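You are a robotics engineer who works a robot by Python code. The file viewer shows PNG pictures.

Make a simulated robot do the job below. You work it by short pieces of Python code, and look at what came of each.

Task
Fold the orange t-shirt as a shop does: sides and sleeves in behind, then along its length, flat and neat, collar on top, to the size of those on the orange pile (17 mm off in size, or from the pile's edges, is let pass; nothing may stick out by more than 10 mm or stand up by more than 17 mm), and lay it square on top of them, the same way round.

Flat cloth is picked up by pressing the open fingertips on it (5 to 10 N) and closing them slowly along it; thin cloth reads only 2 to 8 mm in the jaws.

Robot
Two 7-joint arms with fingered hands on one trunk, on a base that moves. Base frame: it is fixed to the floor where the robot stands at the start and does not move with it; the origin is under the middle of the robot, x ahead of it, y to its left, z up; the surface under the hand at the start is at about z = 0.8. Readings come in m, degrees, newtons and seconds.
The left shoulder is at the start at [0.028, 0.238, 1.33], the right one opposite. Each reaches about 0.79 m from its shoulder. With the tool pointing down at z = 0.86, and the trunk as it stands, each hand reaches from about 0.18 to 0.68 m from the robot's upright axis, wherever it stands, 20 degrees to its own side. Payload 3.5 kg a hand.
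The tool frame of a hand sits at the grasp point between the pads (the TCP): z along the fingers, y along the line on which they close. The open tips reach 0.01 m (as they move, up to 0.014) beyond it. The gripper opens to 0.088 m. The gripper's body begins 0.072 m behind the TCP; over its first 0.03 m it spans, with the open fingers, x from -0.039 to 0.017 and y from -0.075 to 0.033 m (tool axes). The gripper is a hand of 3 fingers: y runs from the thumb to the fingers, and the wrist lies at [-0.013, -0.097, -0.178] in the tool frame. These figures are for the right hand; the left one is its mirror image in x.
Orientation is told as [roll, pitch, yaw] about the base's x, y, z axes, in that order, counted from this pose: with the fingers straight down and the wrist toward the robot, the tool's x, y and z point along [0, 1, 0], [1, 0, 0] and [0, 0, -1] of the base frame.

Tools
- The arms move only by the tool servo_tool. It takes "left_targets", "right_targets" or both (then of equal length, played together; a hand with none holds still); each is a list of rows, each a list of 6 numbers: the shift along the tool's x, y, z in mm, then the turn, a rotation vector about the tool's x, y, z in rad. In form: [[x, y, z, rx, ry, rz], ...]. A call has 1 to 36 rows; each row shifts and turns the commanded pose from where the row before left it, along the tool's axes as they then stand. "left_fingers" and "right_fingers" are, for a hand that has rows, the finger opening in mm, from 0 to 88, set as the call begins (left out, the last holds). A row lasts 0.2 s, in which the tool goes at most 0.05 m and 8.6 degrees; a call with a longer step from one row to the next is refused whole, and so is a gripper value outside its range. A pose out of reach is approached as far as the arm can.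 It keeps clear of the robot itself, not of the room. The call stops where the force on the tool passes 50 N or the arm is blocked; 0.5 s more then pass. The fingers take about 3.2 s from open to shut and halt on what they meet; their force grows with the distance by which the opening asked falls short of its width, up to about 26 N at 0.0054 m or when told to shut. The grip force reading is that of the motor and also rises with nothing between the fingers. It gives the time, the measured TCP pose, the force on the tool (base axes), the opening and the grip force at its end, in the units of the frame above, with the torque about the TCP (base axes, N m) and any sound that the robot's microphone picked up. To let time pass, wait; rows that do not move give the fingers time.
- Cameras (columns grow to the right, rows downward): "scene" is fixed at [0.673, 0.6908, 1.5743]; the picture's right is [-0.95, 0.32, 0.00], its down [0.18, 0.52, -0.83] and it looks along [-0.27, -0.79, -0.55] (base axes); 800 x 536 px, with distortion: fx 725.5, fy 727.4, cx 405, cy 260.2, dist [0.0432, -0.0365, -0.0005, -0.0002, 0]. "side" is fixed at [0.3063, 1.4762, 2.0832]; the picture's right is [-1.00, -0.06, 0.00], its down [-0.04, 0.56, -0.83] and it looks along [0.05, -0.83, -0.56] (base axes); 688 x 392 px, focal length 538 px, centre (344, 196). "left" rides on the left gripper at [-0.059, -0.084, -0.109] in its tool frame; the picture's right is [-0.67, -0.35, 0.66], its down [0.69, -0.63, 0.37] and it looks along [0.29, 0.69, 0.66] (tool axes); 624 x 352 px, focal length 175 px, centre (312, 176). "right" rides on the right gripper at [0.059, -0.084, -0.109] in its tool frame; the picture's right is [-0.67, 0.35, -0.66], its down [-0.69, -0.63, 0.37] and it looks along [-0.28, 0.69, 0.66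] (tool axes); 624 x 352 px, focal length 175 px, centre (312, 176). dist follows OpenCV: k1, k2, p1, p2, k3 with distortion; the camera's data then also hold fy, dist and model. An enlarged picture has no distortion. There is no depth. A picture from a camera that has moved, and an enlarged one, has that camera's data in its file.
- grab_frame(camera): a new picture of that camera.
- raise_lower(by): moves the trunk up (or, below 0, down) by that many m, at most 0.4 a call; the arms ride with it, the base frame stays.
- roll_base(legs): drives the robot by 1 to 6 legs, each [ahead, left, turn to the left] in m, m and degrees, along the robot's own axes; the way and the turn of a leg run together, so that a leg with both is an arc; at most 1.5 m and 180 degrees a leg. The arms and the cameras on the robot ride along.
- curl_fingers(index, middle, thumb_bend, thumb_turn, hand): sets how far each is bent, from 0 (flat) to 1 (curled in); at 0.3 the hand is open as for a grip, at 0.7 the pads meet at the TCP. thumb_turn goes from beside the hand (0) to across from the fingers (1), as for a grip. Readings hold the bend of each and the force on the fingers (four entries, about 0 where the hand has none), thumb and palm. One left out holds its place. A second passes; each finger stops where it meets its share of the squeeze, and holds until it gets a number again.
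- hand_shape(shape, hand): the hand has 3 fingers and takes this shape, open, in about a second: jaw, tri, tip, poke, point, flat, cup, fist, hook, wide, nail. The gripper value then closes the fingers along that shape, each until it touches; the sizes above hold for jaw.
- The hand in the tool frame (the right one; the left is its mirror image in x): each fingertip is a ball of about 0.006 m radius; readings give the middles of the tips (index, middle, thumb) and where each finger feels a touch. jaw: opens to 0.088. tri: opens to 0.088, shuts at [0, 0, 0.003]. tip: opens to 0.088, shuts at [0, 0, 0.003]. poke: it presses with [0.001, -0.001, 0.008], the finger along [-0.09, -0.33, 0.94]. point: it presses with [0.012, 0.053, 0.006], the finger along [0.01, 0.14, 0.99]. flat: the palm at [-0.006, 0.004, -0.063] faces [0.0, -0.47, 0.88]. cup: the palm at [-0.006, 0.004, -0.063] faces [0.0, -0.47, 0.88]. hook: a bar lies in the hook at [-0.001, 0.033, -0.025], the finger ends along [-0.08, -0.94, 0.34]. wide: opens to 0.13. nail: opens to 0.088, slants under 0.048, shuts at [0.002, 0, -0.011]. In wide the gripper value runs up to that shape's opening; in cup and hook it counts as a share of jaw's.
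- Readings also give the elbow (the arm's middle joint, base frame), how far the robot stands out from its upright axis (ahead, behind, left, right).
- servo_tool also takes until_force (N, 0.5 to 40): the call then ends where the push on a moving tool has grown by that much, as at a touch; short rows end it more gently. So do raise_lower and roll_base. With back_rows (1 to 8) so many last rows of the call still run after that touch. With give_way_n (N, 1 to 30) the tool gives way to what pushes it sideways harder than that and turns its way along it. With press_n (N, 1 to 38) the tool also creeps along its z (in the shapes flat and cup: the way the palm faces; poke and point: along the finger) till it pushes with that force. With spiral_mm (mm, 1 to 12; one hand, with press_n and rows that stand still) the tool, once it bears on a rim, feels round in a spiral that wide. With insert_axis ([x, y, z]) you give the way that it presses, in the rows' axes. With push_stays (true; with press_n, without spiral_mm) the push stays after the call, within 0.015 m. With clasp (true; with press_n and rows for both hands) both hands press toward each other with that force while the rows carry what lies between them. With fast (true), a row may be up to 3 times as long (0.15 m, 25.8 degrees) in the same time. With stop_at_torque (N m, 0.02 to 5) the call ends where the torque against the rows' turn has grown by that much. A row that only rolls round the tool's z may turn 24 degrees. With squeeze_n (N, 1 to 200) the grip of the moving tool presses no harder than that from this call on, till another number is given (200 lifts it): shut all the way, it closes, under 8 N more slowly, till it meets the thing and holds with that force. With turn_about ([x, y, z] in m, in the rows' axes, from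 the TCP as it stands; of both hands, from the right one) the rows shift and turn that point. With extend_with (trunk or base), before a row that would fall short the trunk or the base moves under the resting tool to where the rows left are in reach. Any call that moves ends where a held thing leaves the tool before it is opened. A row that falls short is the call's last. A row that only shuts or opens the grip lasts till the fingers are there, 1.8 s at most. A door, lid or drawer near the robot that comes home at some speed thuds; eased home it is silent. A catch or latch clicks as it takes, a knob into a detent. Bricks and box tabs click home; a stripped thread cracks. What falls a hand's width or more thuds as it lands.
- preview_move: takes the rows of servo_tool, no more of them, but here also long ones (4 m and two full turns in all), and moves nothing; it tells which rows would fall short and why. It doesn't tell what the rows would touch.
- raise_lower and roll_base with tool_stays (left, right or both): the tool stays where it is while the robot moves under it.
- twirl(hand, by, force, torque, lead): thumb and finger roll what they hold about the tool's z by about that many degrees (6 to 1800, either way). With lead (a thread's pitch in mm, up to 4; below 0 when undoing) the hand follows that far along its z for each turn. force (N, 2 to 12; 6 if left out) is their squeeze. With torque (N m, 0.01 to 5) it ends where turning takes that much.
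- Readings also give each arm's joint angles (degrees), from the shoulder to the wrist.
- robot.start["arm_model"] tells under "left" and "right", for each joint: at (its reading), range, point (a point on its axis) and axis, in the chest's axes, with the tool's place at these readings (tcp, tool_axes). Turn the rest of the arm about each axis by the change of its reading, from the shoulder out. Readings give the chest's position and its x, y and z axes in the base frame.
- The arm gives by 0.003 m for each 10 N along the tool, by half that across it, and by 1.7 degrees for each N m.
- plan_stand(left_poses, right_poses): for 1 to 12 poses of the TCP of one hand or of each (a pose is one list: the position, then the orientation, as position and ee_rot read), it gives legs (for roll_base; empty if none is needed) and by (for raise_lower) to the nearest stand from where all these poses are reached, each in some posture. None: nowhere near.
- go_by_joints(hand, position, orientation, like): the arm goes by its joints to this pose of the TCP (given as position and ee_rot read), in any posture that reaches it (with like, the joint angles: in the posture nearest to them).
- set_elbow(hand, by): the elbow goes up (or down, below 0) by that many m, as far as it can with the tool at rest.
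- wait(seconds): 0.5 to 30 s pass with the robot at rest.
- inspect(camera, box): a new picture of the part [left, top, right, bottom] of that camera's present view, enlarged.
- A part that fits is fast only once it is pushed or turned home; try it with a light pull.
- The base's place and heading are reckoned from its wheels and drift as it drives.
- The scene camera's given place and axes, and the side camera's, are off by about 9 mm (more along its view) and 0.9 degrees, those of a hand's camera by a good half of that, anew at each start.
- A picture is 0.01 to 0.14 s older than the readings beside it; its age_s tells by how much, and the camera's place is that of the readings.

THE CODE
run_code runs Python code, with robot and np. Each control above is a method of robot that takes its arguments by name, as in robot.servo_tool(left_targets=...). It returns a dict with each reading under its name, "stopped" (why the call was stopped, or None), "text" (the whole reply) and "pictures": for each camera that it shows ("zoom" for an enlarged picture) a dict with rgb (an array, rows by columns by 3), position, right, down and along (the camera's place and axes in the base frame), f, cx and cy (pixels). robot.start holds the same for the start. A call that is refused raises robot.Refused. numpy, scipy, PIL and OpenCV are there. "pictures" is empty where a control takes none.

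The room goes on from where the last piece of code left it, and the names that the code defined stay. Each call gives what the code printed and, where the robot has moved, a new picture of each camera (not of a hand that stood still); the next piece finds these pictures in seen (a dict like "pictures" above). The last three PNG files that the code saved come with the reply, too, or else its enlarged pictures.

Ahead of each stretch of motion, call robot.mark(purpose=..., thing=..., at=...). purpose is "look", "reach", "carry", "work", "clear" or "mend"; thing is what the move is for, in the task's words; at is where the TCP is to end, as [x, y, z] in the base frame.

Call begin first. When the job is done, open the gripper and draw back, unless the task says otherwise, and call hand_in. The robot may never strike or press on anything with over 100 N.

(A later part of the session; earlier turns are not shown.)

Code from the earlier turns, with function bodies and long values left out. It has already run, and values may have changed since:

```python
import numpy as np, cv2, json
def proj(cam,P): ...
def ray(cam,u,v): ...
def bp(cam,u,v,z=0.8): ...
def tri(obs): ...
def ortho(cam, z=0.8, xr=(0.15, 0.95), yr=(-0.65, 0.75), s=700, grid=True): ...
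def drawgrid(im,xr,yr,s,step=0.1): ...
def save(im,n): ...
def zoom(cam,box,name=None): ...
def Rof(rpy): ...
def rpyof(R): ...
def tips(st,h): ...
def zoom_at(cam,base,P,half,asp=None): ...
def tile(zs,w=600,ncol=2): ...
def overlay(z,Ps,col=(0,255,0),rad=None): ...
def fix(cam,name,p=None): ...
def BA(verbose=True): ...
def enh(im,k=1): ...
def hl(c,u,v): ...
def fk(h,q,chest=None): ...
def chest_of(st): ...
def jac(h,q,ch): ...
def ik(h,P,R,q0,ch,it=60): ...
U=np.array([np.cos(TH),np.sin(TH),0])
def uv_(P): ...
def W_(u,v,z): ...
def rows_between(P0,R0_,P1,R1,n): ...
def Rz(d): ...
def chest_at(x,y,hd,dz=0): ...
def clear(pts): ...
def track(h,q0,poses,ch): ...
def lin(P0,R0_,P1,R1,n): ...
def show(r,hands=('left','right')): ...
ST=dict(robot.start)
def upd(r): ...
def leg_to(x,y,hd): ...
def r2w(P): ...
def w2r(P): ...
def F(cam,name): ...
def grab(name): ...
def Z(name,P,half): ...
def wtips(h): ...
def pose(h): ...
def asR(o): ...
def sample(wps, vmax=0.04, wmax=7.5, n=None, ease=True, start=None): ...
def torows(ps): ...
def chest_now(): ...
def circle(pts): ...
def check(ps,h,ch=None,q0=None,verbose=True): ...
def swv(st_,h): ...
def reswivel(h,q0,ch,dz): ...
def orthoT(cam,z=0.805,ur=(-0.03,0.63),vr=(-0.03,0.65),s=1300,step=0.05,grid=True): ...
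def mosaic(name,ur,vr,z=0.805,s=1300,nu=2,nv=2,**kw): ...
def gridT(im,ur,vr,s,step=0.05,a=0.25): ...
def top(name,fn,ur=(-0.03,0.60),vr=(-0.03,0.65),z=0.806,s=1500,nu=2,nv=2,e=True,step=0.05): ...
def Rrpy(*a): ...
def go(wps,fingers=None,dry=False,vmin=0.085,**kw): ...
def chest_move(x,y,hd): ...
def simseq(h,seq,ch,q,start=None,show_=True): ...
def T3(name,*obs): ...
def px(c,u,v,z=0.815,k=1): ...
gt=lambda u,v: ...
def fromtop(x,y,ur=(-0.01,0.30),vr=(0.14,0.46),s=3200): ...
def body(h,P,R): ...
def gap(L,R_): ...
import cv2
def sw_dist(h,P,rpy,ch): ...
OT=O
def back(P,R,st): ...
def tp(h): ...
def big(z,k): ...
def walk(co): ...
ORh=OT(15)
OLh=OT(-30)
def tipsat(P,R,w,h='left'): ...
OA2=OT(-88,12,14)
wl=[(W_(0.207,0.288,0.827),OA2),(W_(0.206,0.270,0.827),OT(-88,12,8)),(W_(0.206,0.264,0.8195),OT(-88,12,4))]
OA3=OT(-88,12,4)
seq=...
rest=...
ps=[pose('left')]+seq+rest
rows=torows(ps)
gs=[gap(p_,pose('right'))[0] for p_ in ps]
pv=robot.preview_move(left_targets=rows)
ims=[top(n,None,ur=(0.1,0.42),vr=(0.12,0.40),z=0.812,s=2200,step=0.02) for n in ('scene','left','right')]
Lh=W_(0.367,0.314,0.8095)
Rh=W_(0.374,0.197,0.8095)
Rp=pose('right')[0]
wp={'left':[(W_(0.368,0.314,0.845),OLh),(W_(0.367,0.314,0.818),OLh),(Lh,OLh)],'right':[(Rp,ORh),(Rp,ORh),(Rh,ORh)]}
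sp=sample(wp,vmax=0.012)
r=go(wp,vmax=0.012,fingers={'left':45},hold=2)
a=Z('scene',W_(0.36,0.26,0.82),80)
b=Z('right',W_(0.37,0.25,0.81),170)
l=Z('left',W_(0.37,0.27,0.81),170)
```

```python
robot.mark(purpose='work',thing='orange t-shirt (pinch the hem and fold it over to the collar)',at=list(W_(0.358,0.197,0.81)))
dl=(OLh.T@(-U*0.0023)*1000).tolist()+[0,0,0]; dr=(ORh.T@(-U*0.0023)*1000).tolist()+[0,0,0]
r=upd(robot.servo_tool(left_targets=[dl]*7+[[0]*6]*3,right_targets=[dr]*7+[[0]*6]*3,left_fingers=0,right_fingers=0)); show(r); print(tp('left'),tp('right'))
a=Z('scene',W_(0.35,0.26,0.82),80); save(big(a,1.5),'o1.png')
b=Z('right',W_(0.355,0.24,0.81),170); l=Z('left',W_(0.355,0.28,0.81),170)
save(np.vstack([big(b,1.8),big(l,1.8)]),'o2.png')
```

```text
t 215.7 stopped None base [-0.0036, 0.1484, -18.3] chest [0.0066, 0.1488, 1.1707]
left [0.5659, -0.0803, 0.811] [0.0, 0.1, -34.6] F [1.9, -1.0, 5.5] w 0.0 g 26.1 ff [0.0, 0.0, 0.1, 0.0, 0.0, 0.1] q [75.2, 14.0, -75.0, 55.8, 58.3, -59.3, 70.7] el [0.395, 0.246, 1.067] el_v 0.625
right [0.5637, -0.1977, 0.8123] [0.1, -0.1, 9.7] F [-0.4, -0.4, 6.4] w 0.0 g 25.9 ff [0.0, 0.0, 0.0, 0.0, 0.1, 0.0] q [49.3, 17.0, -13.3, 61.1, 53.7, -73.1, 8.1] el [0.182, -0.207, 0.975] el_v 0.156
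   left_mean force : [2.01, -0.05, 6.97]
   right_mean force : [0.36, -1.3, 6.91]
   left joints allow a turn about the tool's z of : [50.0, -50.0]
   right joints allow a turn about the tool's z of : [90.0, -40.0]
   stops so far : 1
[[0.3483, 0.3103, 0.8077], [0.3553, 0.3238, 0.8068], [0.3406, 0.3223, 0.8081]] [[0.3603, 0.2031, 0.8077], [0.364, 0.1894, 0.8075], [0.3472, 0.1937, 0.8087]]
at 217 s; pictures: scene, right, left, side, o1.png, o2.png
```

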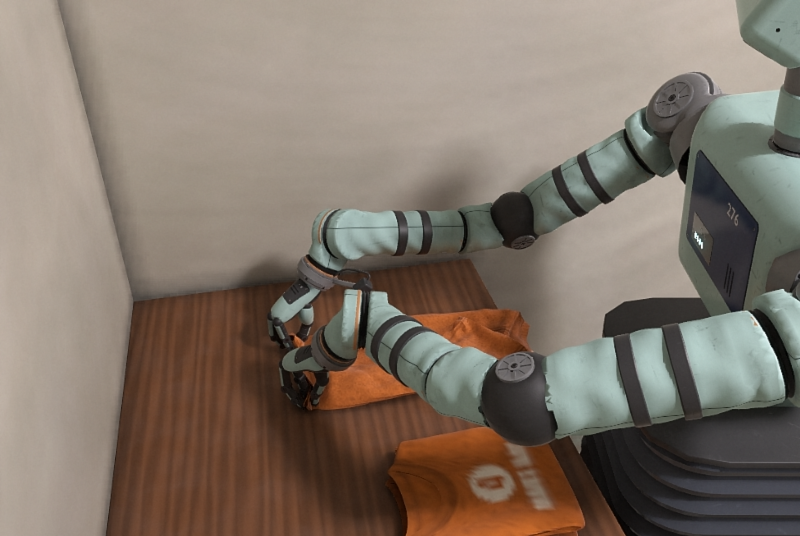

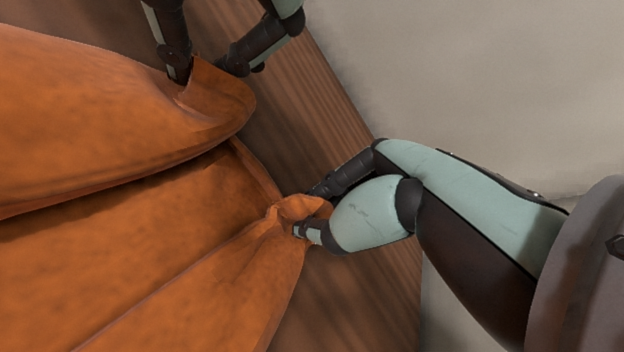

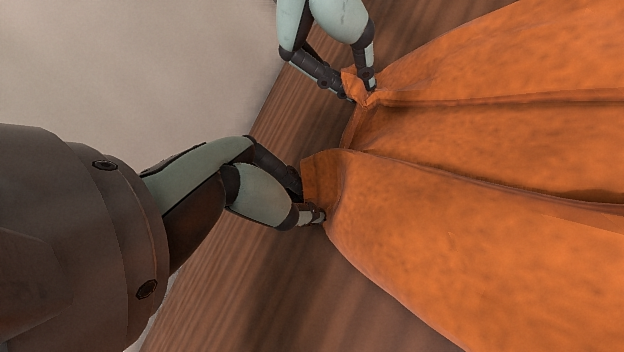

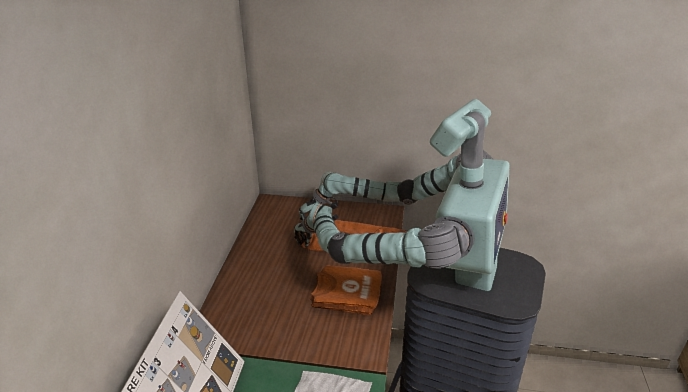

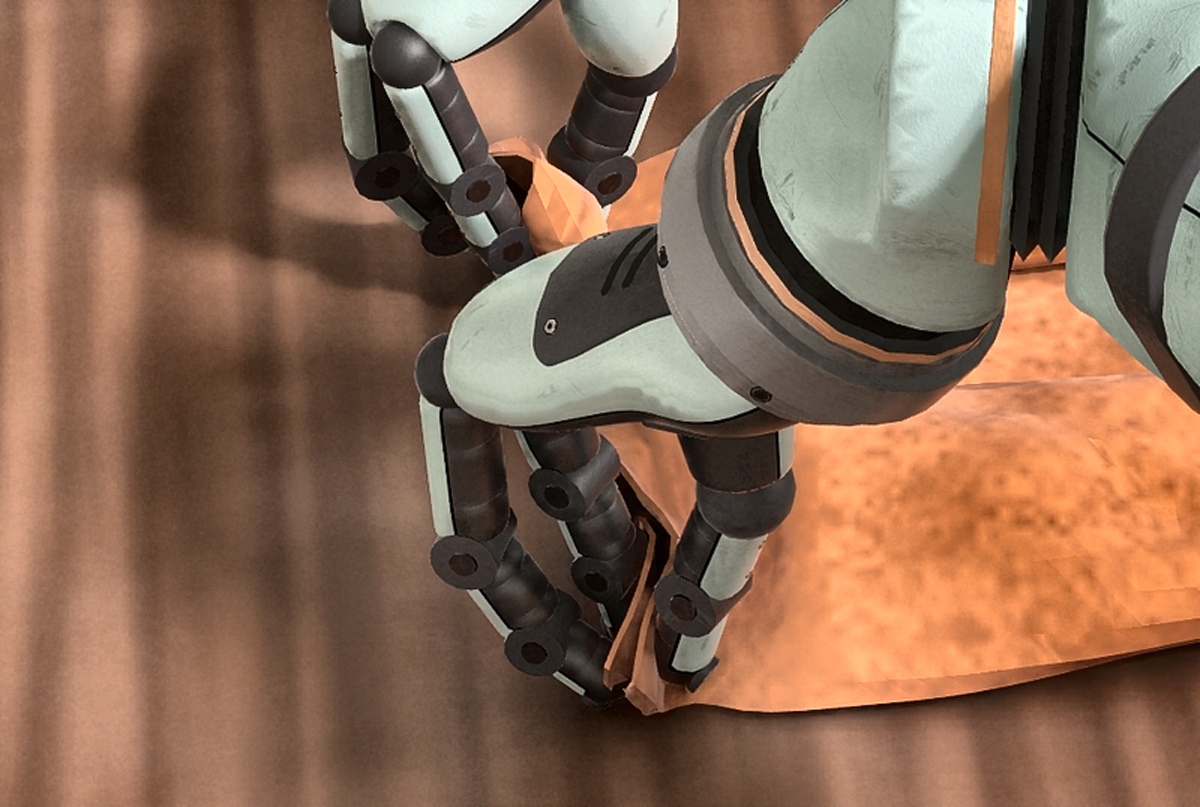

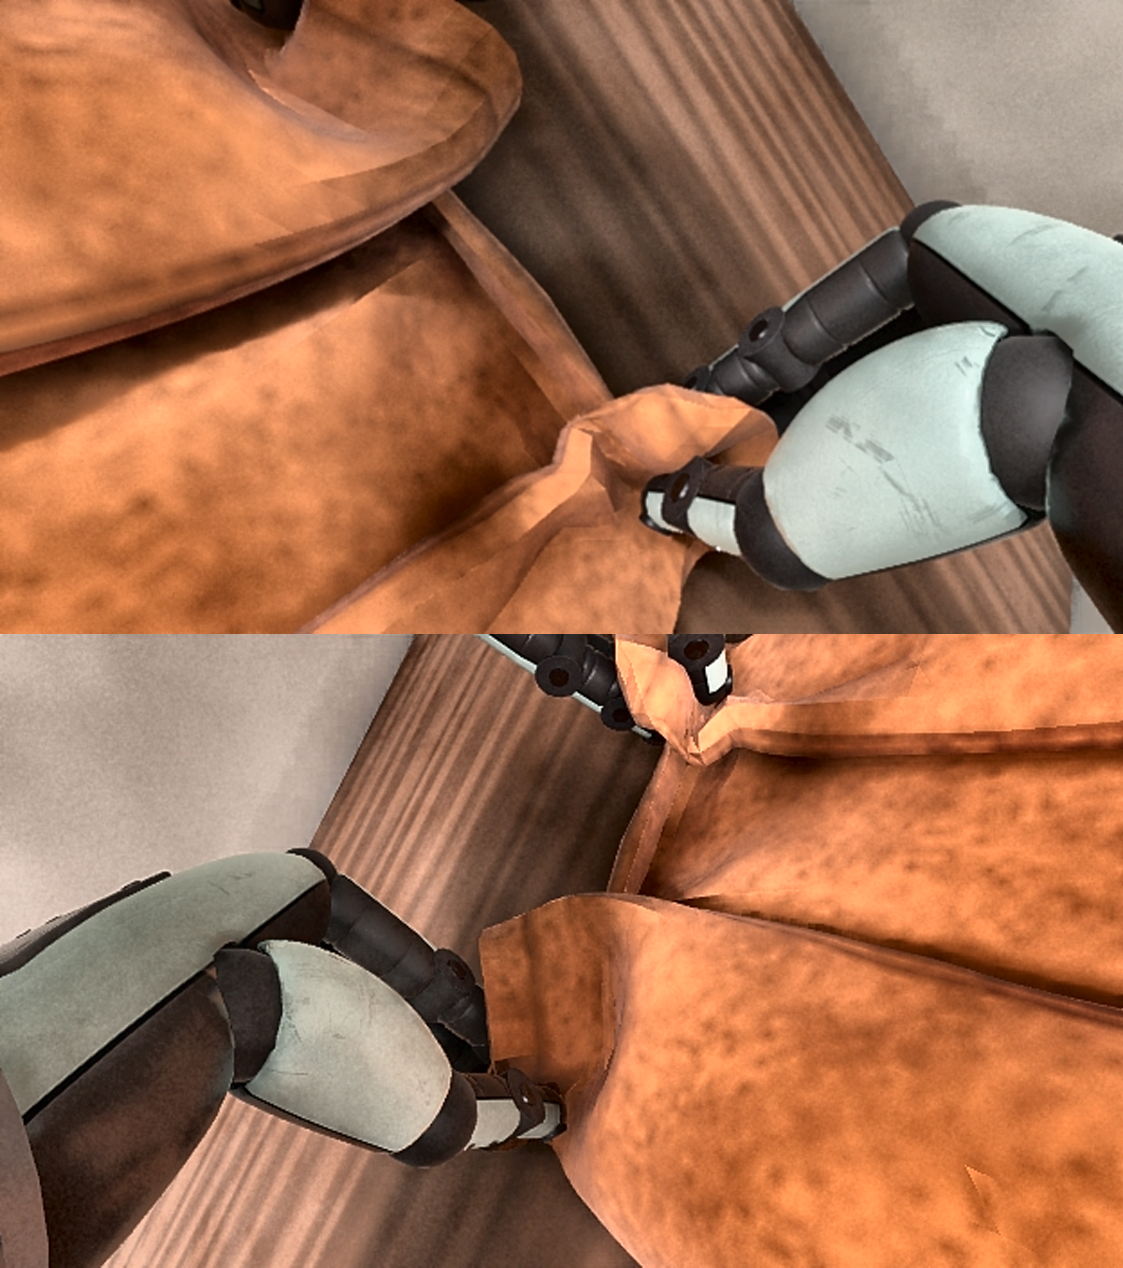

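```python
Lg0=uv_(pose('left')[0]); Rg0=uv_(pose('right')[0]); print(Lg0,Rg0)
def both(u,z,tilt,f=0.0,dv=0.0):
    # u: mean of both grips; f: 0 before, 1 after the mirror; dv: sideways shift
    du=(Rg0[0]-Lg0[0])/2*(1-2*f)
    return (W_(u-du,Lg0[1]+dv,z),OT(-30,tilt)),(W_(u+du,Rg0[1]+dv,z),OT(15,tilt))
def WP(lst): return {'left':[both(*x)[0] for x in lst],'right':[both(*x)[1] for x in lst]}
up=[(0.347,0.83,0),(0.332,0.862,2),(0.305,0.905,6,0.1,-0.001),(0.283,0.935,10,0.2,-0.002)]
dn=[(0.028,0.905,28,0.8,-0.004),(0.014,0.868,42,1,-0.004),(0.009,0.842,50,1,-0.004)]
sp=go(WP(up),dry=True,vmax=0.02); print(min(gap(a_,b_)[0] for a_,b_ in zip(sp['left'],sp['right'])))
x0,y0,h0=ST['robot x, y, heading']; bN=np.array([x0,y0,0])-U*0.238; stN=(bN[0],bN[1],h0); chN=chest_move(*stN); print(uv_(bN))
for h in ('left','right'):
    q=simseq(h,WP(up)[h],chest_now(),ST[h+'_joint angles'])
    q=simseq(h,WP(dn)[h],chN,q)
    q=simseq(h,WP([(-0.05,0.85,55,1),(-0.05,0.80,60,1),(0.0,0.812,55,1),(0.04,0.90,30,1),(0.10,1.03,5,1)])[h],chN,q)
```

```text
[0.35  0.315] [0.358 0.198]
left rows 10 maxerr 0.0001 end q [ 81.  24. -73.  91.  59. -90.  98.] elbow [0.421 0.278 1.113] min elbow v 0.626 worst-case v 0.356 swivel end -83
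right rows 10 maxerr 0.0001 end q [ 38.  24.  -8. 101.  61. -94.  26.] elbow [ 0.122 -0.24   0.948] min elbow v 0.117 worst-case v -0.000 swivel end 27
['every row is in reach', 'left fingertips at the last pose, as now bent (base frame): [[0.495, -0.082, 0.93], [0.505, -0.068, 0.931], [0.489, -0.068, 0.929]]', 'right fingertips at the last pose, as now bent (base frame): [[0.494, -0.189, 0.929], [0.497, -0.203, 0.928], [0.482, -0.198, 0.928]]']
0.023
[-0.475  0.494]
   l [0.343 0.315] 0.83 [  0.   0. -35.] q [ 76.  16. -74.  60.  60. -63.  73.] err 0.0001 lim 38 el(u,v,z) [0.156 0.632] 1.07 minv 0.629 sw -82
   l [0.328 0.315] 0.862 [  1.  -2. -35.] q [ 77.  19. -74.  70.  59. -70.  80.] err 0.0000 lim 41 el(u,v,z) [0.164 0.646] 1.09 minv 0.640 sw -82
   l [0.302 0.314] 0.905 [  3.  -5. -35.] q [ 80.  22. -73.  83.  59. -81.  90.] err 0.0000 lim 44 el(u,v,z) [0.172 0.657] 1.10 minv 0.653 sw -82
   l [0.281 0.313] 0.935 [  5.  -9. -35.] q [ 81.  24. -73.  91.  59. -90.  98.] err 0.0000 lim 46 el(u,v,z) [0.175 0.659] 1.11 minv 0.659 sw -83
   l [0.03  0.311] 0.905 [ 15. -24. -38.] q [ 77.  20. -82.  95.  37. -98. 110.] err 0.0000 lim 43 el(u,v,z) [-0.075  0.649] 1.08 minv 0.649 sw -84
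   l [0.018 0.311] 0.868 [ 24. -35. -43.] q [  72.   14.  -91.   90.   21. -105.  119.] err 0.0000 lim 37 el(u,v,z) [-0.096  0.635] 1.04 minv 0.635 sw -84
   l [0.013 0.311] 0.842 [ 31. -42. -47.] q [  68.   10.  -96.   83.   12. -108.  124.] err 0.0000 lim 33 el(u,v,z) [-0.113  0.623] 1.02 minv 0.623 sw -85
   l [-0.046  0.315] 0.85 [ 36. -45. -50.] q [  62.    7.  -96.   89.    9. -122.  125.] err 0.0000 lim 30 el(u,v,z) [-0.135  0.624] 0.99 minv 0.624 sw -75
   l [-0.046  0.315] 0.8 [ 41. -49. -54.] q [  58.    2. -103.   74.    2. -119.  132.] err 0.0000 lim 25 el(u,v,z) [-0.161  0.609] 0.97 minv 0.609 sw -78
   l [0.004 0.315] 0.812 [ 36. -45. -50.] q [  65.    6. -101.   76.    7. -110.  130.] err 0.0000 lim 27 el(u,v,z) [-0.131  0.614] 1.00 minv 0.612 sw -86
   l [0.044 0.315] 0.9 [ 16. -26. -39.] q [ 78.  20. -85.  93.  35. -95. 112.] err 0.0001 lim 33 el(u,v,z) [-0.072  0.65 ] 1.09 minv 0.625 sw -88
   l [0.104 0.315] 1.03 [  3.  -4. -35.] q [ 94.  27. -69.  77.  78. -83.  81.] err 0.0001 lim 46 el(u,v,z) [-0.056  0.654] 1.19 minv 0.654 sw -87
   r [0.351 0.198] 0.83 [ 0.  0. 10.] q [ 49.  18. -13.  65.  55. -77.  10.] err 0.0001 lim 40 el(u,v,z) [-0.025  0.151] 0.97 minv 0.151 sw 27
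   r [0.336 0.198] 0.862 [-1. -2. 10.] q [ 46.  20. -12.  76.  57. -84.  16.] err 0.0000 lim 42 el(u,v,z) [-0.038  0.141] 0.97 minv 0.141 sw 27
   r [0.308 0.197] 0.905 [-2. -6. 10.] q [ 41.  22. -10.  91.  60. -91.  22.] err 0.0000 lim 44 el(u,v,z) [-0.061  0.127] 0.96 minv 0.127 sw 27
   r [0.285 0.196] 0.935 [ -3. -10.  10.] q [ 38.  24.  -8. 101.  61. -94.  26.] err 0.0000 lim 43 el(u,v,z) [-0.078  0.117] 0.95 minv 0.117 sw 27
   r [0.026 0.194] 0.905 [ -8. -27.  12.] q [ 21.  22.  -7. 110.  46. -64.   8.] err 0.0000 lim 34 el(u,v,z) [-0.399  0.131] 0.90 minv 0.120 sw 25
   r [0.01  0.194] 0.868 [-13. -40.  15.] q [ 10.  21. -10. 108.  39. -33. -10.] err 0.0000 lim 34 el(u,v,z) [-0.458  0.143] 0.89 minv 0.140 sw 26
   r [0.005 0.194] 0.842 [-17. -48.  18.] q [  7.  24. -15. 101.  38. -10. -21.] err 0.0001 lim 39 el(u,v,z) [-0.476  0.132] 0.89 minv 0.132 sw 33
   r [-0.054  0.198] 0.85 [-20. -52.  20.] q [ -3.  28. -16. 110.  35.  -0. -24.] err 0.0000 lim 34 el(u,v,z) [-0.536  0.128] 0.90 minv 0.128 sw 37
   r [-0.054  0.198] 0.8 [-24. -57.  23.] q [  0.  31. -25.  96.  29.  22. -28.] err 0.0000 lim 40 el(u,v,z) [-0.522  0.115] 0.90 minv 0.115 sw 46
   r [-0.004  0.198] 0.812 [-20. -52.  20.] q [  7.  27. -22.  95.  35.   8. -26.] err 0.0000 lim 48 el(u,v,z) [-0.481  0.122] 0.89 minv 0.118 sw 39
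   r [0.036 0.198] 0.9 [ -8. -29.  12.] q [ 21.  17.  -5. 108.  44. -62.   2.] err 0.0000 lim 36 el(u,v,z) [-0.395  0.153] 0.89 minv 0.139 sw 20
   r [0.096 0.198] 1.03 [-1. -5. 10.] q [  58.   20.   -2.   87.   69. -113.   32.] err 0.0001 lim 37 el(u,v,z) [-0.232  0.139] 1.02 minv 0.137 sw 21
at 217 s; pictures: scene, side
```

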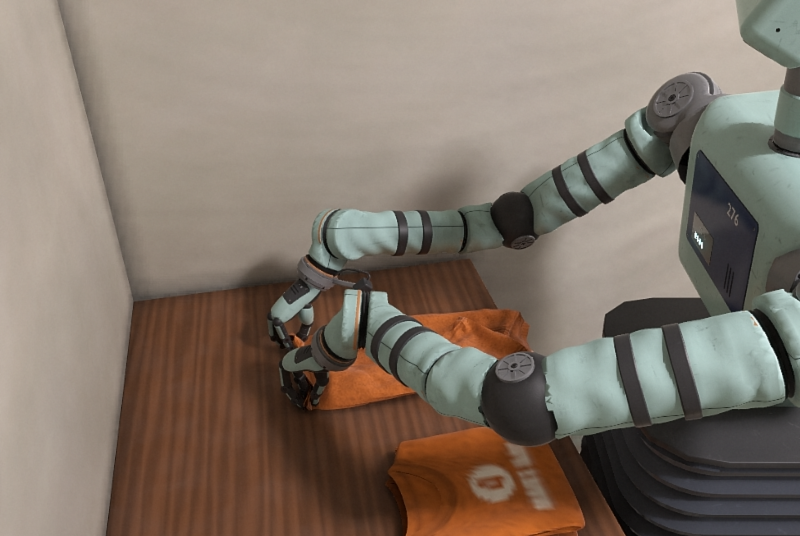

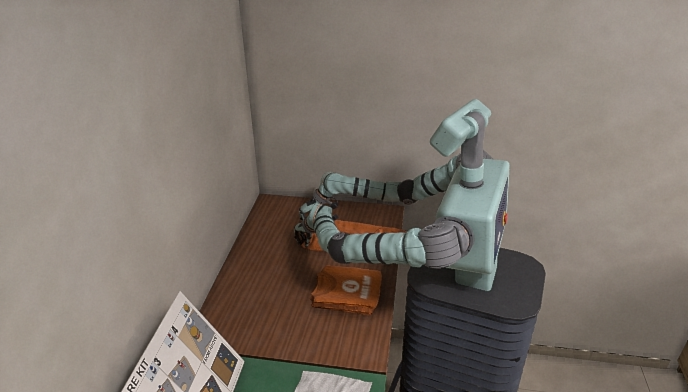

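```python
robot.mark(purpose='work',thing='orange t-shirt (fold along its length, hem to the collar)',at=list(W_(0.005,0.194,0.842)))
r=go(WP(up),vmax=0.02)
a=Z('scene',W_(0.2,0.26,0.86),170); save(big(a,1.5),'o1.png')
c=Z('side',W_(0.2,0.26,0.86),80); save(big(c,1.8),'o3.png')
b=grab('right'); l=grab('left')
save(np.vstack([big(b,1.8),big(l,1.8)]),'o2.png')
```

```text
t 219.0 stopped None base [-0.0036, 0.1484, -18.3] chest [0.0074, 0.1479, 1.1714]
left [0.4966, -0.0766, 0.9339] [5.1, -8.7, -35.5] F [1.7, -1.1, 0.4] w 0.0 g 26.2 ff [0.0, 0.0, 0.1, 0.0, 0.1, 0.0] q [82.1, 24.2, -74.3, 92.0, 59.1, -89.3, 98.7] el [0.422, 0.279, 1.119] el_v 0.661
right [0.491, -0.1946, 0.9323] [-2.5, -9.4, 10.6] F [0.9, 1.7, -1.3] w 0.0 g 25.7 ff [0.0, 0.0, 0.0, 0.0, 0.0, 0.0] q [37.7, 24.4, -8.1, 101.8, 61.8, -94.4, 25.8] el [0.12, -0.243, 0.949] el_v 0.115
   left joints allow a turn about the tool's z of : [120.0, -70.0]
   right joints allow a turn about the tool's z of : [60.0, -260.0]
   stops so far : 1
at 219 s; pictures: scene, right, left, side, o1.png, o3.png, o2.png
```

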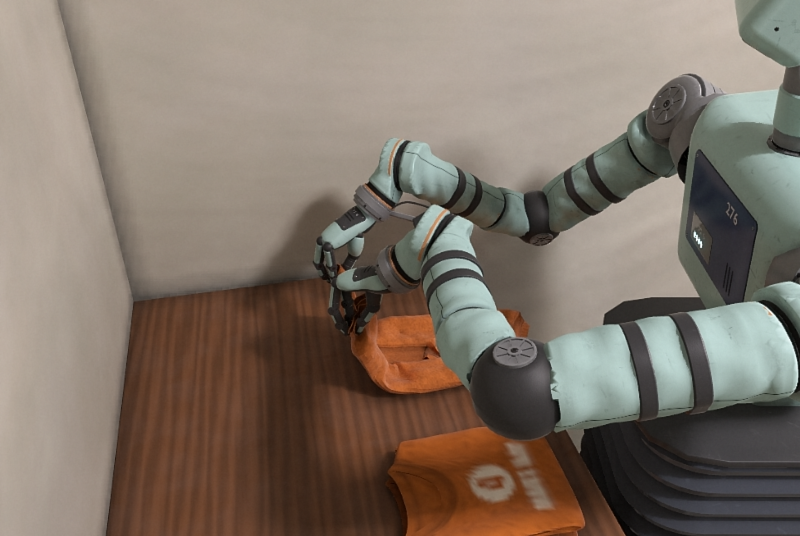

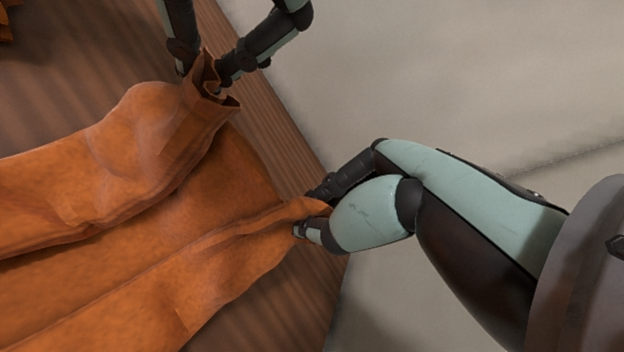

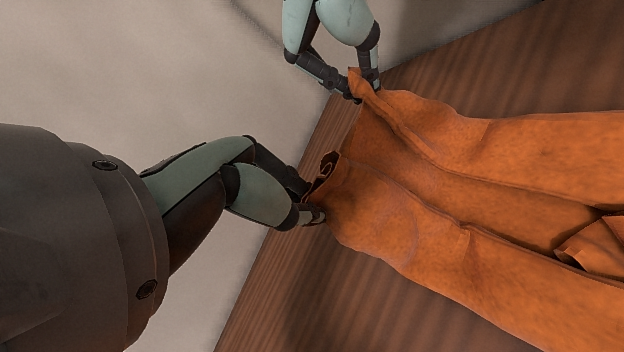

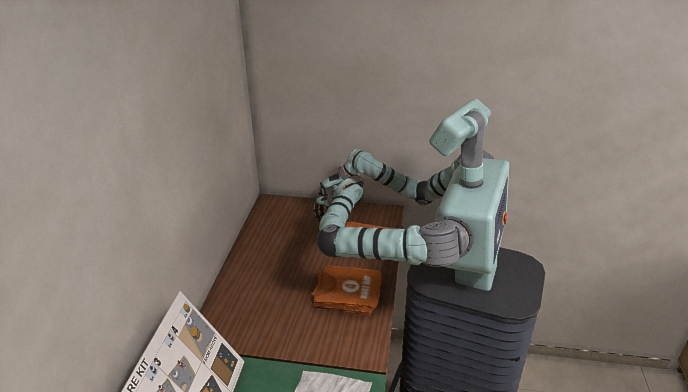

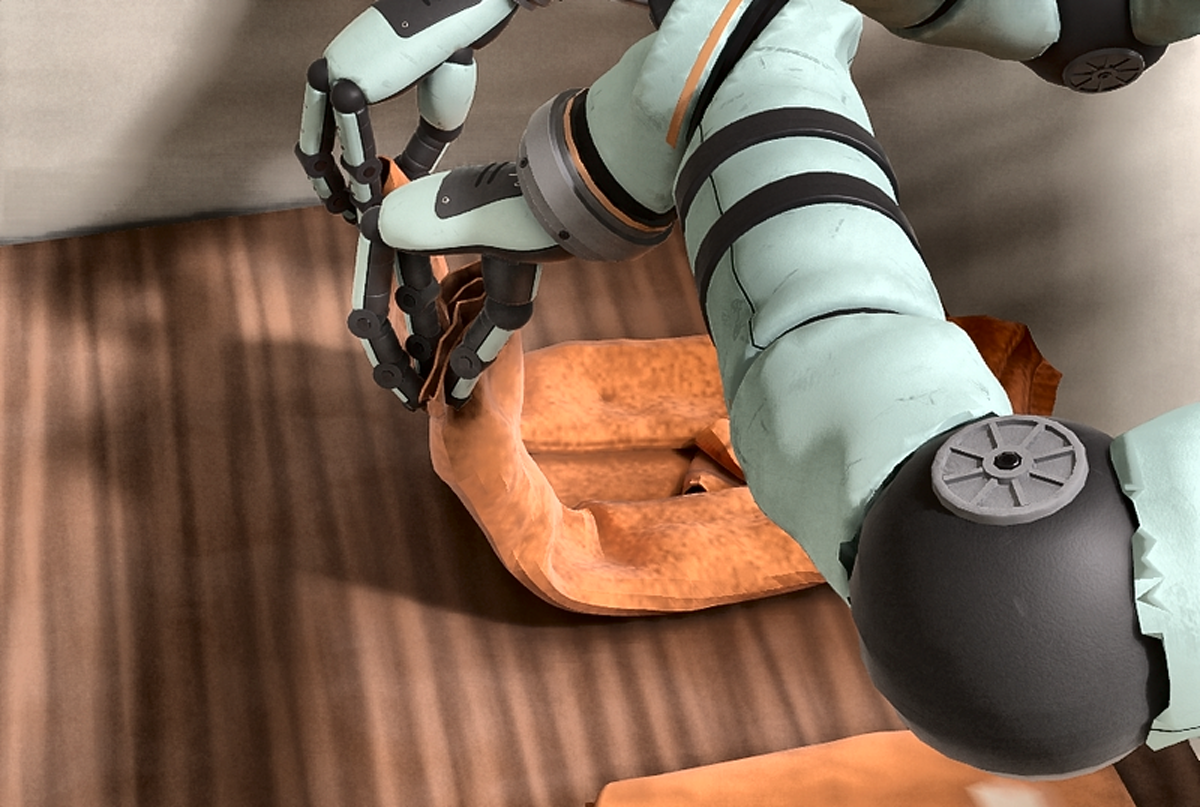

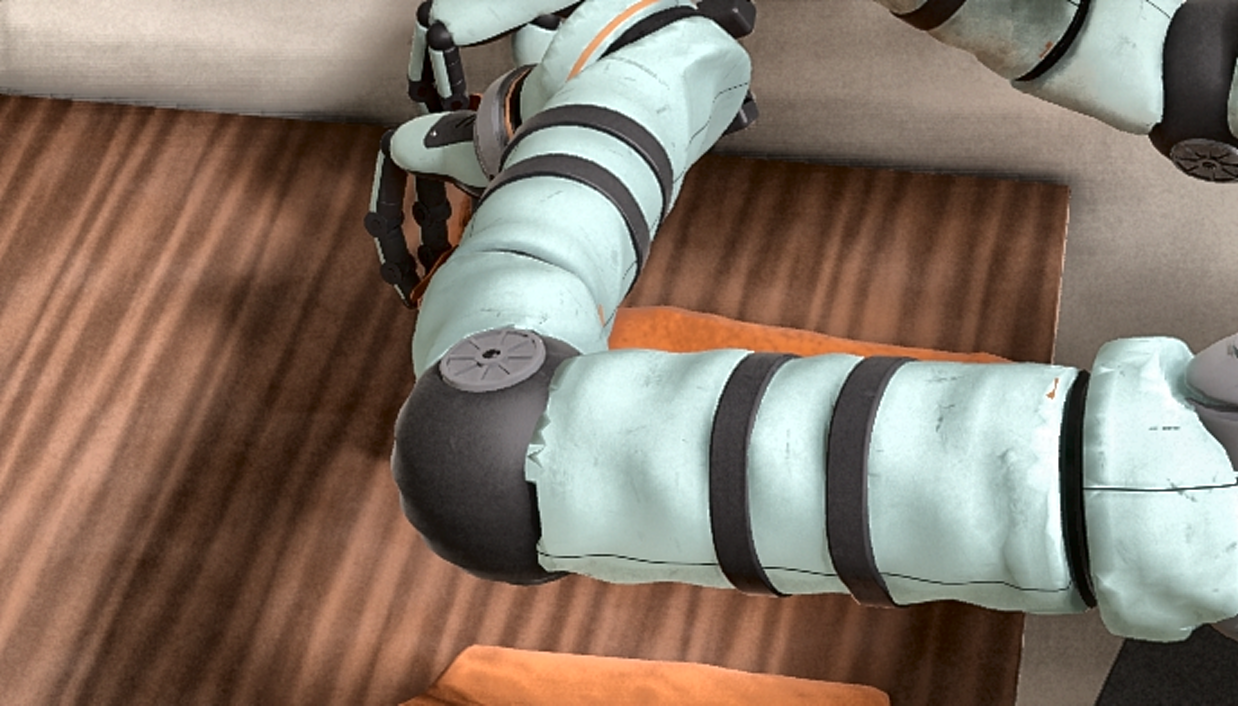

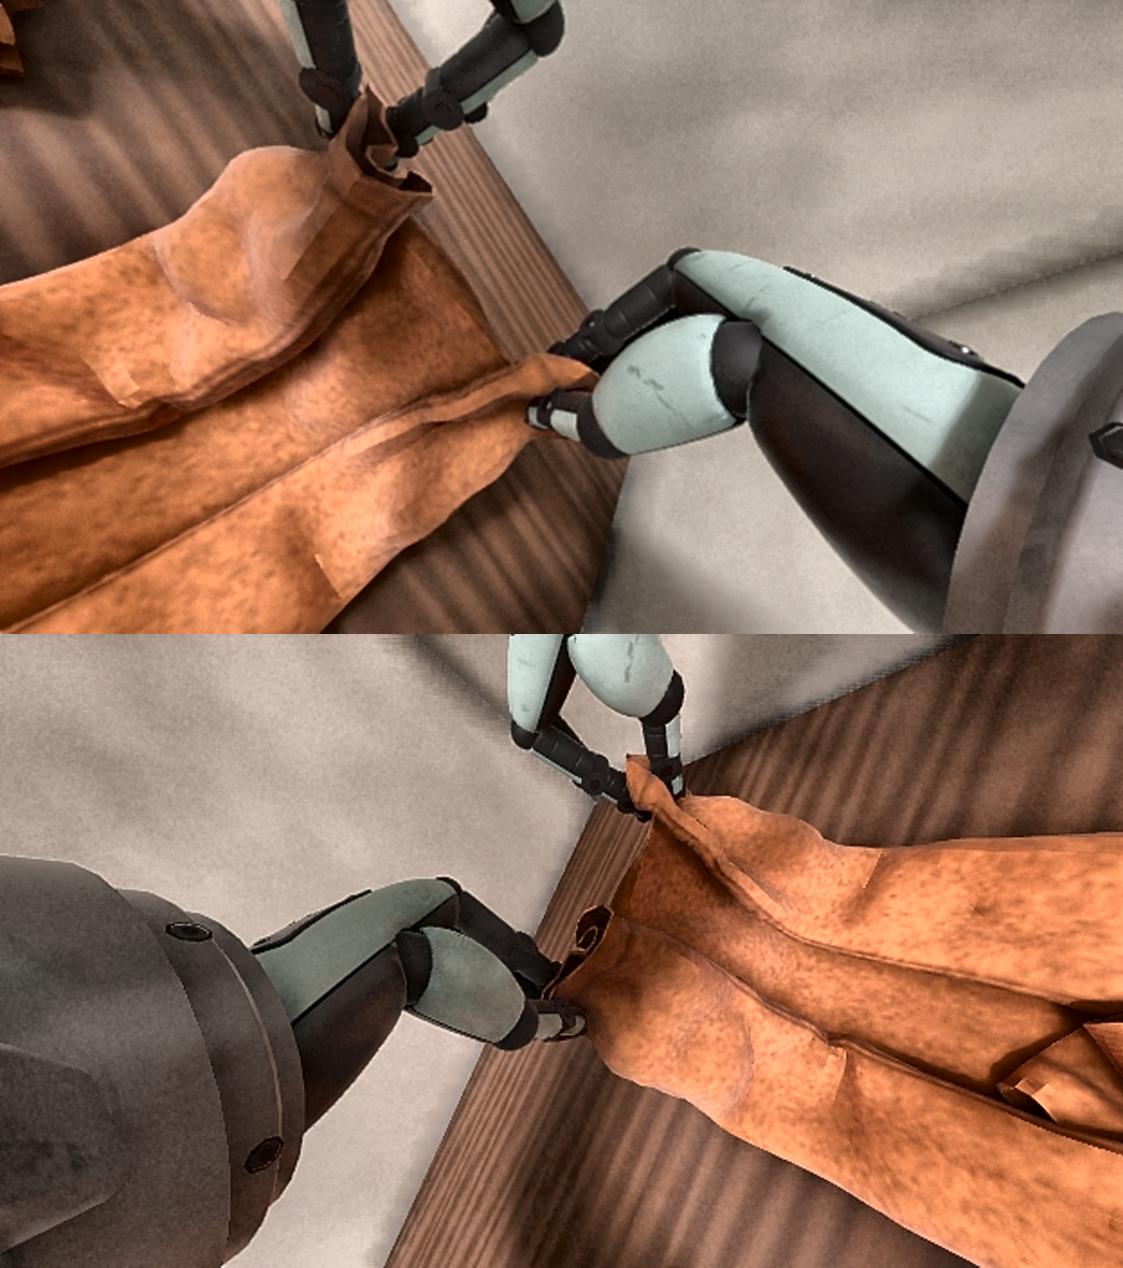

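```python
x0,y0,h0=ST['robot x, y, heading']; b1=np.array([x0,y0,0])-U*0.15
r=upd(robot.roll_base(legs=[leg_to(b1[0],b1[1],h0)])); show(r); print(uv_(pose('left')[0]),uv_(pose('right')[0]))
a=Z('scene',W_(0.12,0.26,0.86),150); save(big(a,1.5),'o1.png')
c=Z('side',W_(0.12,0.26,0.86),70); save(big(c,1.8),'o3.png')
b=grab('right'); l=grab('left')
save(np.vstack([big(b,1.8),big(l,1.8)]),'o2.png')
```

```text
t 221.2 stopped None base [-0.152, 0.162, -18.2] chest [-0.1453, 0.1607, 1.1715]
left [0.3454, -0.062, 0.9338] [5.1, -8.7, -35.2] F [0.6, -1.6, 1.4] w 0.0 g 26.1 ff [0.1, 0.0, 0.0, 0.0, 0.1, 0.0] q [82.1, 24.2, -74.3, 91.8, 59.1, -89.2, 98.6] el [0.269, 0.293, 1.119] el_v 0.661
right [0.3403, -0.1802, 0.932] [-2.5, -9.3, 10.9] F [-0.5, 0.1, 0.6] w 0.0 g 26.0 ff [0.1, 0.0, 0.0, 0.0, 0.1, 0.0] q [37.8, 24.4, -8.1, 101.6, 61.8, -94.3, 25.7] el [-0.03, -0.23, 0.949] el_v 0.115
   stops so far : 1
[0.129 0.314] [0.134 0.196]
at 221 s; pictures: scene, right, left, side, o1.png, o3.png, o2.png
```

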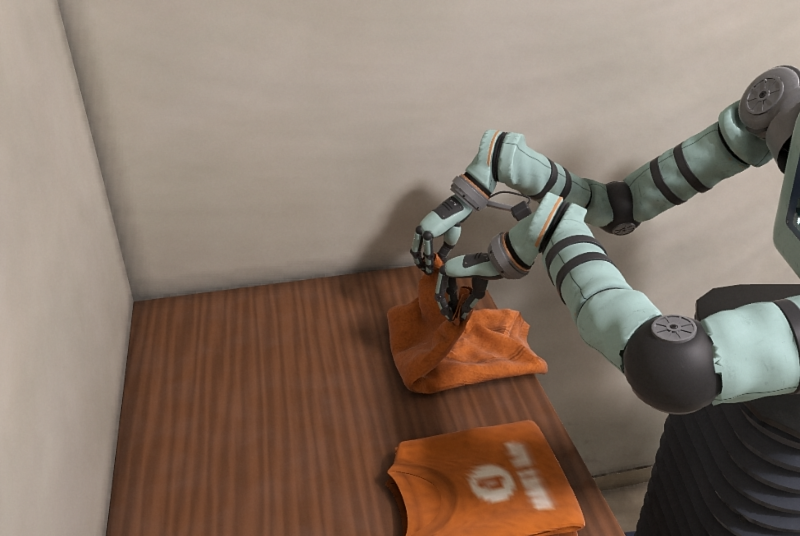

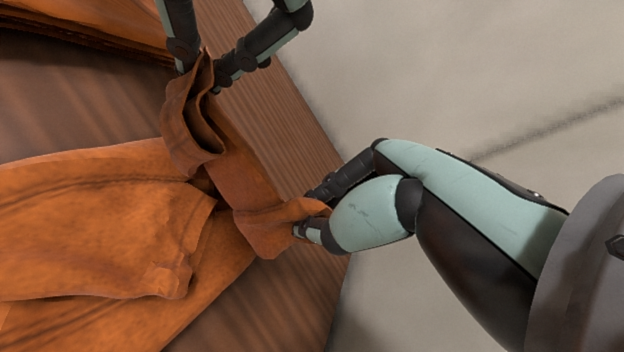

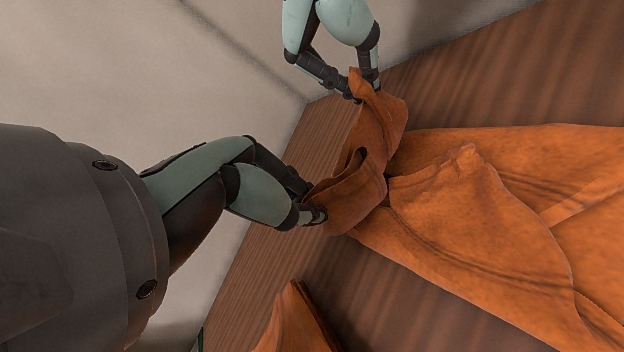

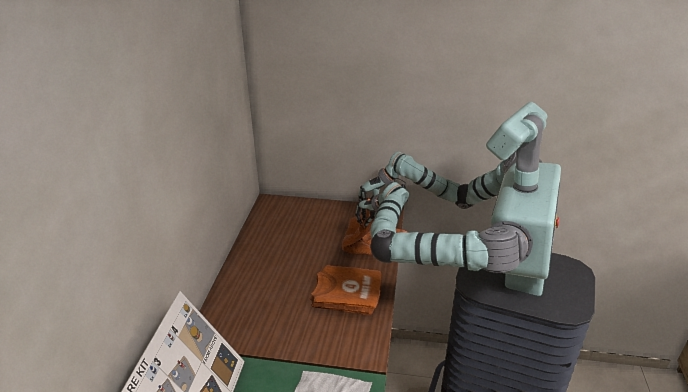

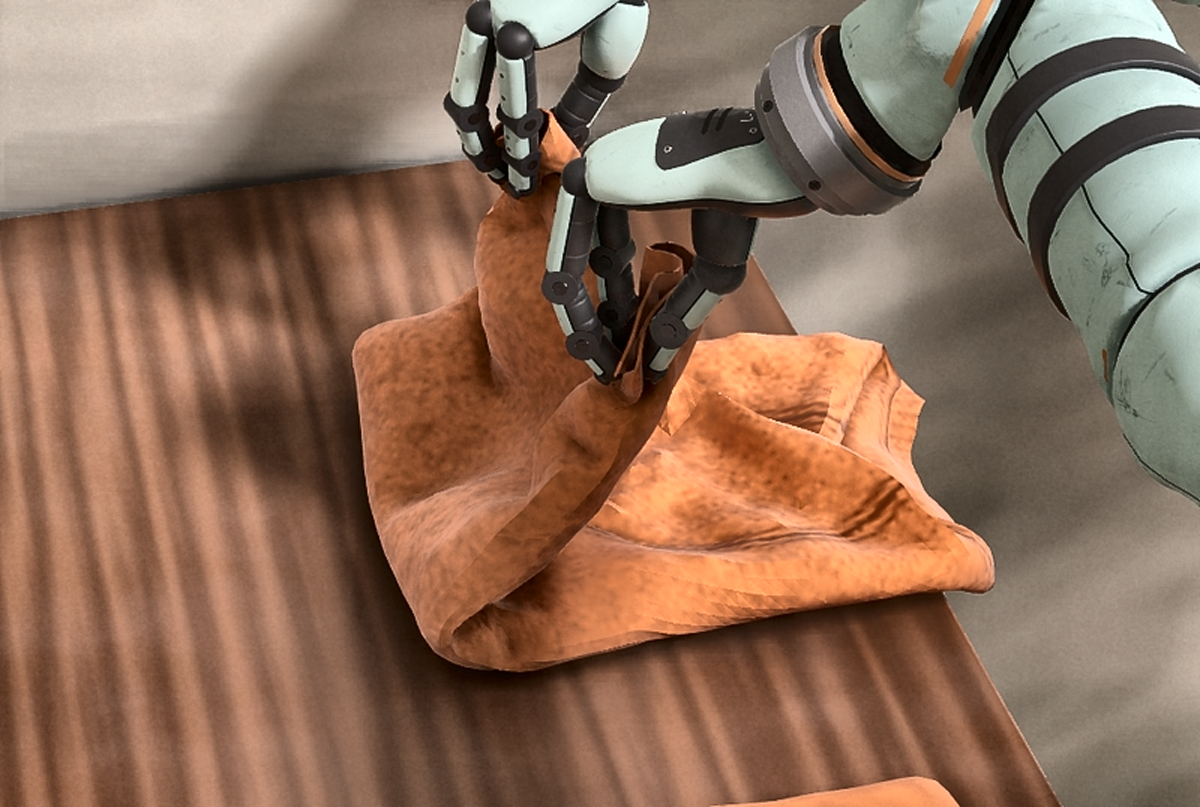

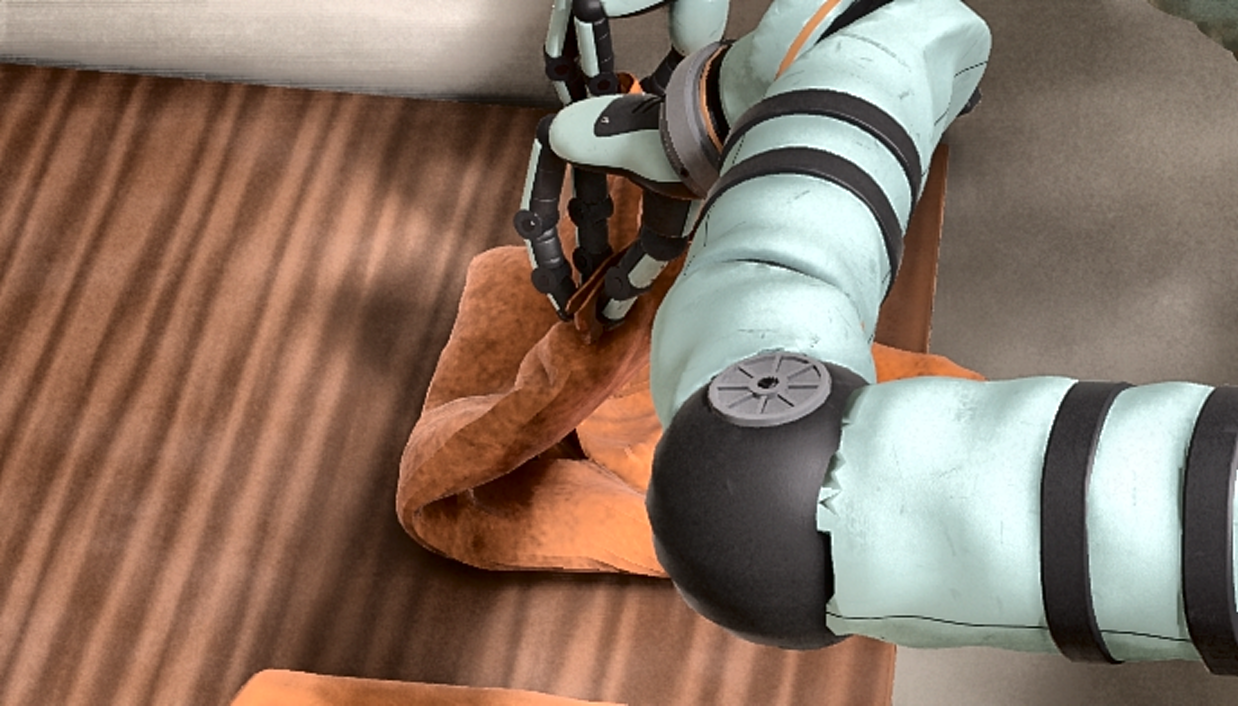

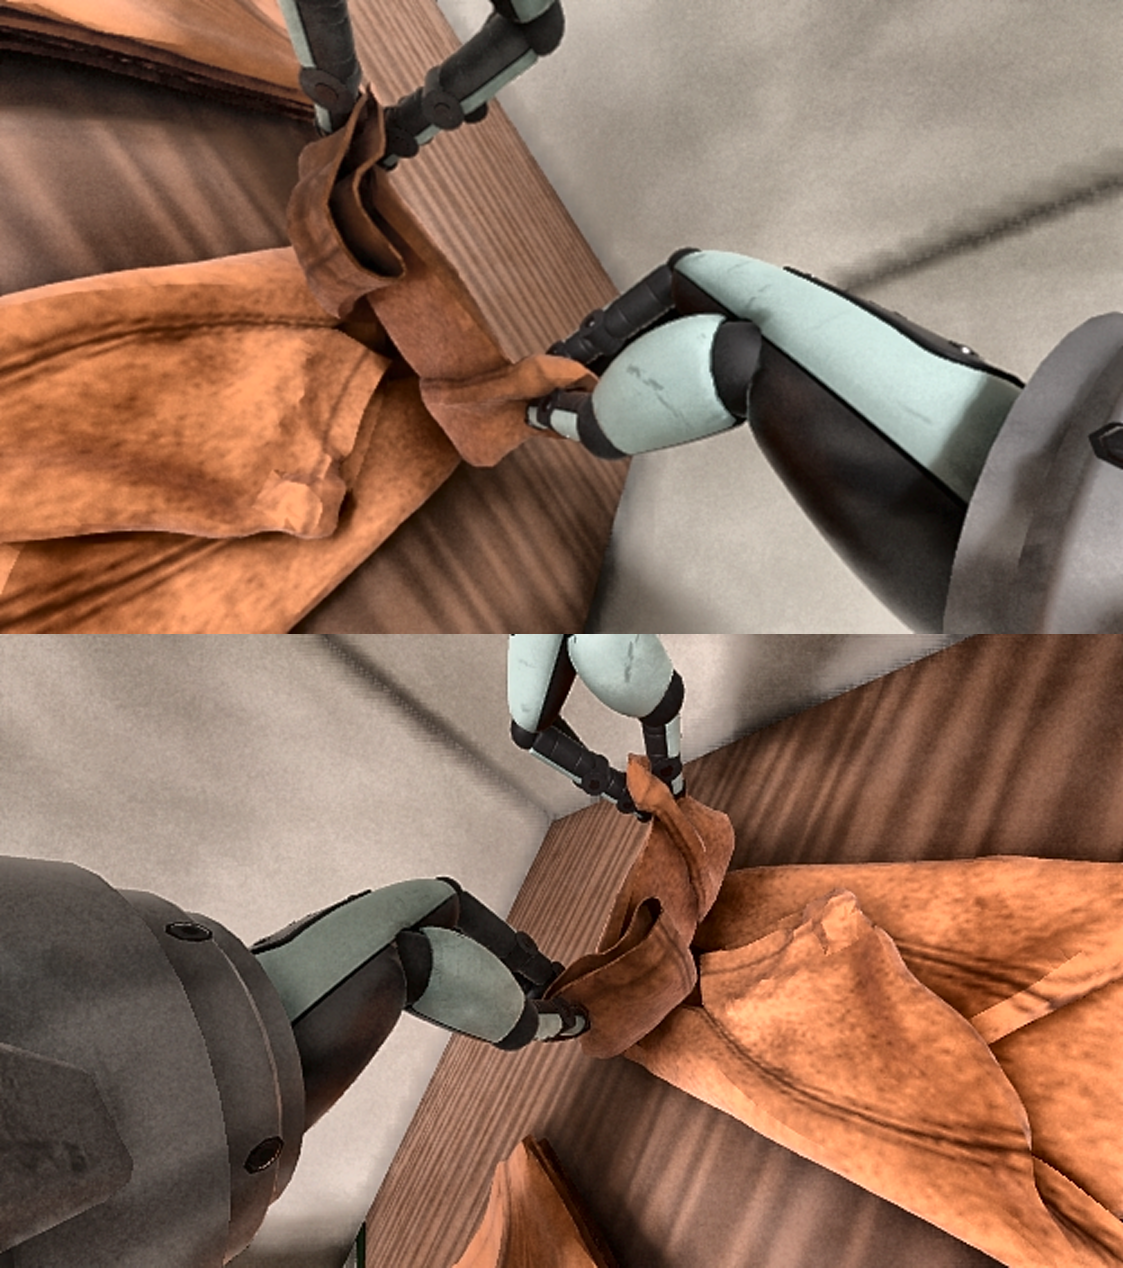

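```python
r=upd(robot.roll_base(legs=[leg_to(*stN)])); print(r['stopped'],r['robot x, y, heading'],uv_(pose('left')[0]),uv_(pose('right')[0]),uv_(ST['right_elbow']))
a=Z('scene',W_(0.08,0.26,0.86),130); im=overlay(a,list(wtips('left'))+list(wtips('right'))); save(cv2.resize(np.array(im),None,fx=1.5,fy=1.5),'o1.png')
c=Z('side',W_(0.08,0.26,0.86),60); save(big(c,1.8),'o3.png')
b=grab('right'); l=grab('left')
save(np.vstack([big(b,1.8),big(l,1.8)]),'o2.png')
```

```text
None [-0.2436, 0.1685, -17.9] [0.036 0.316] [0.042 0.198] [-0.322  0.116]
at 224 s; pictures: scene, right, left, side, o1.png, o3.png, o2.png
```

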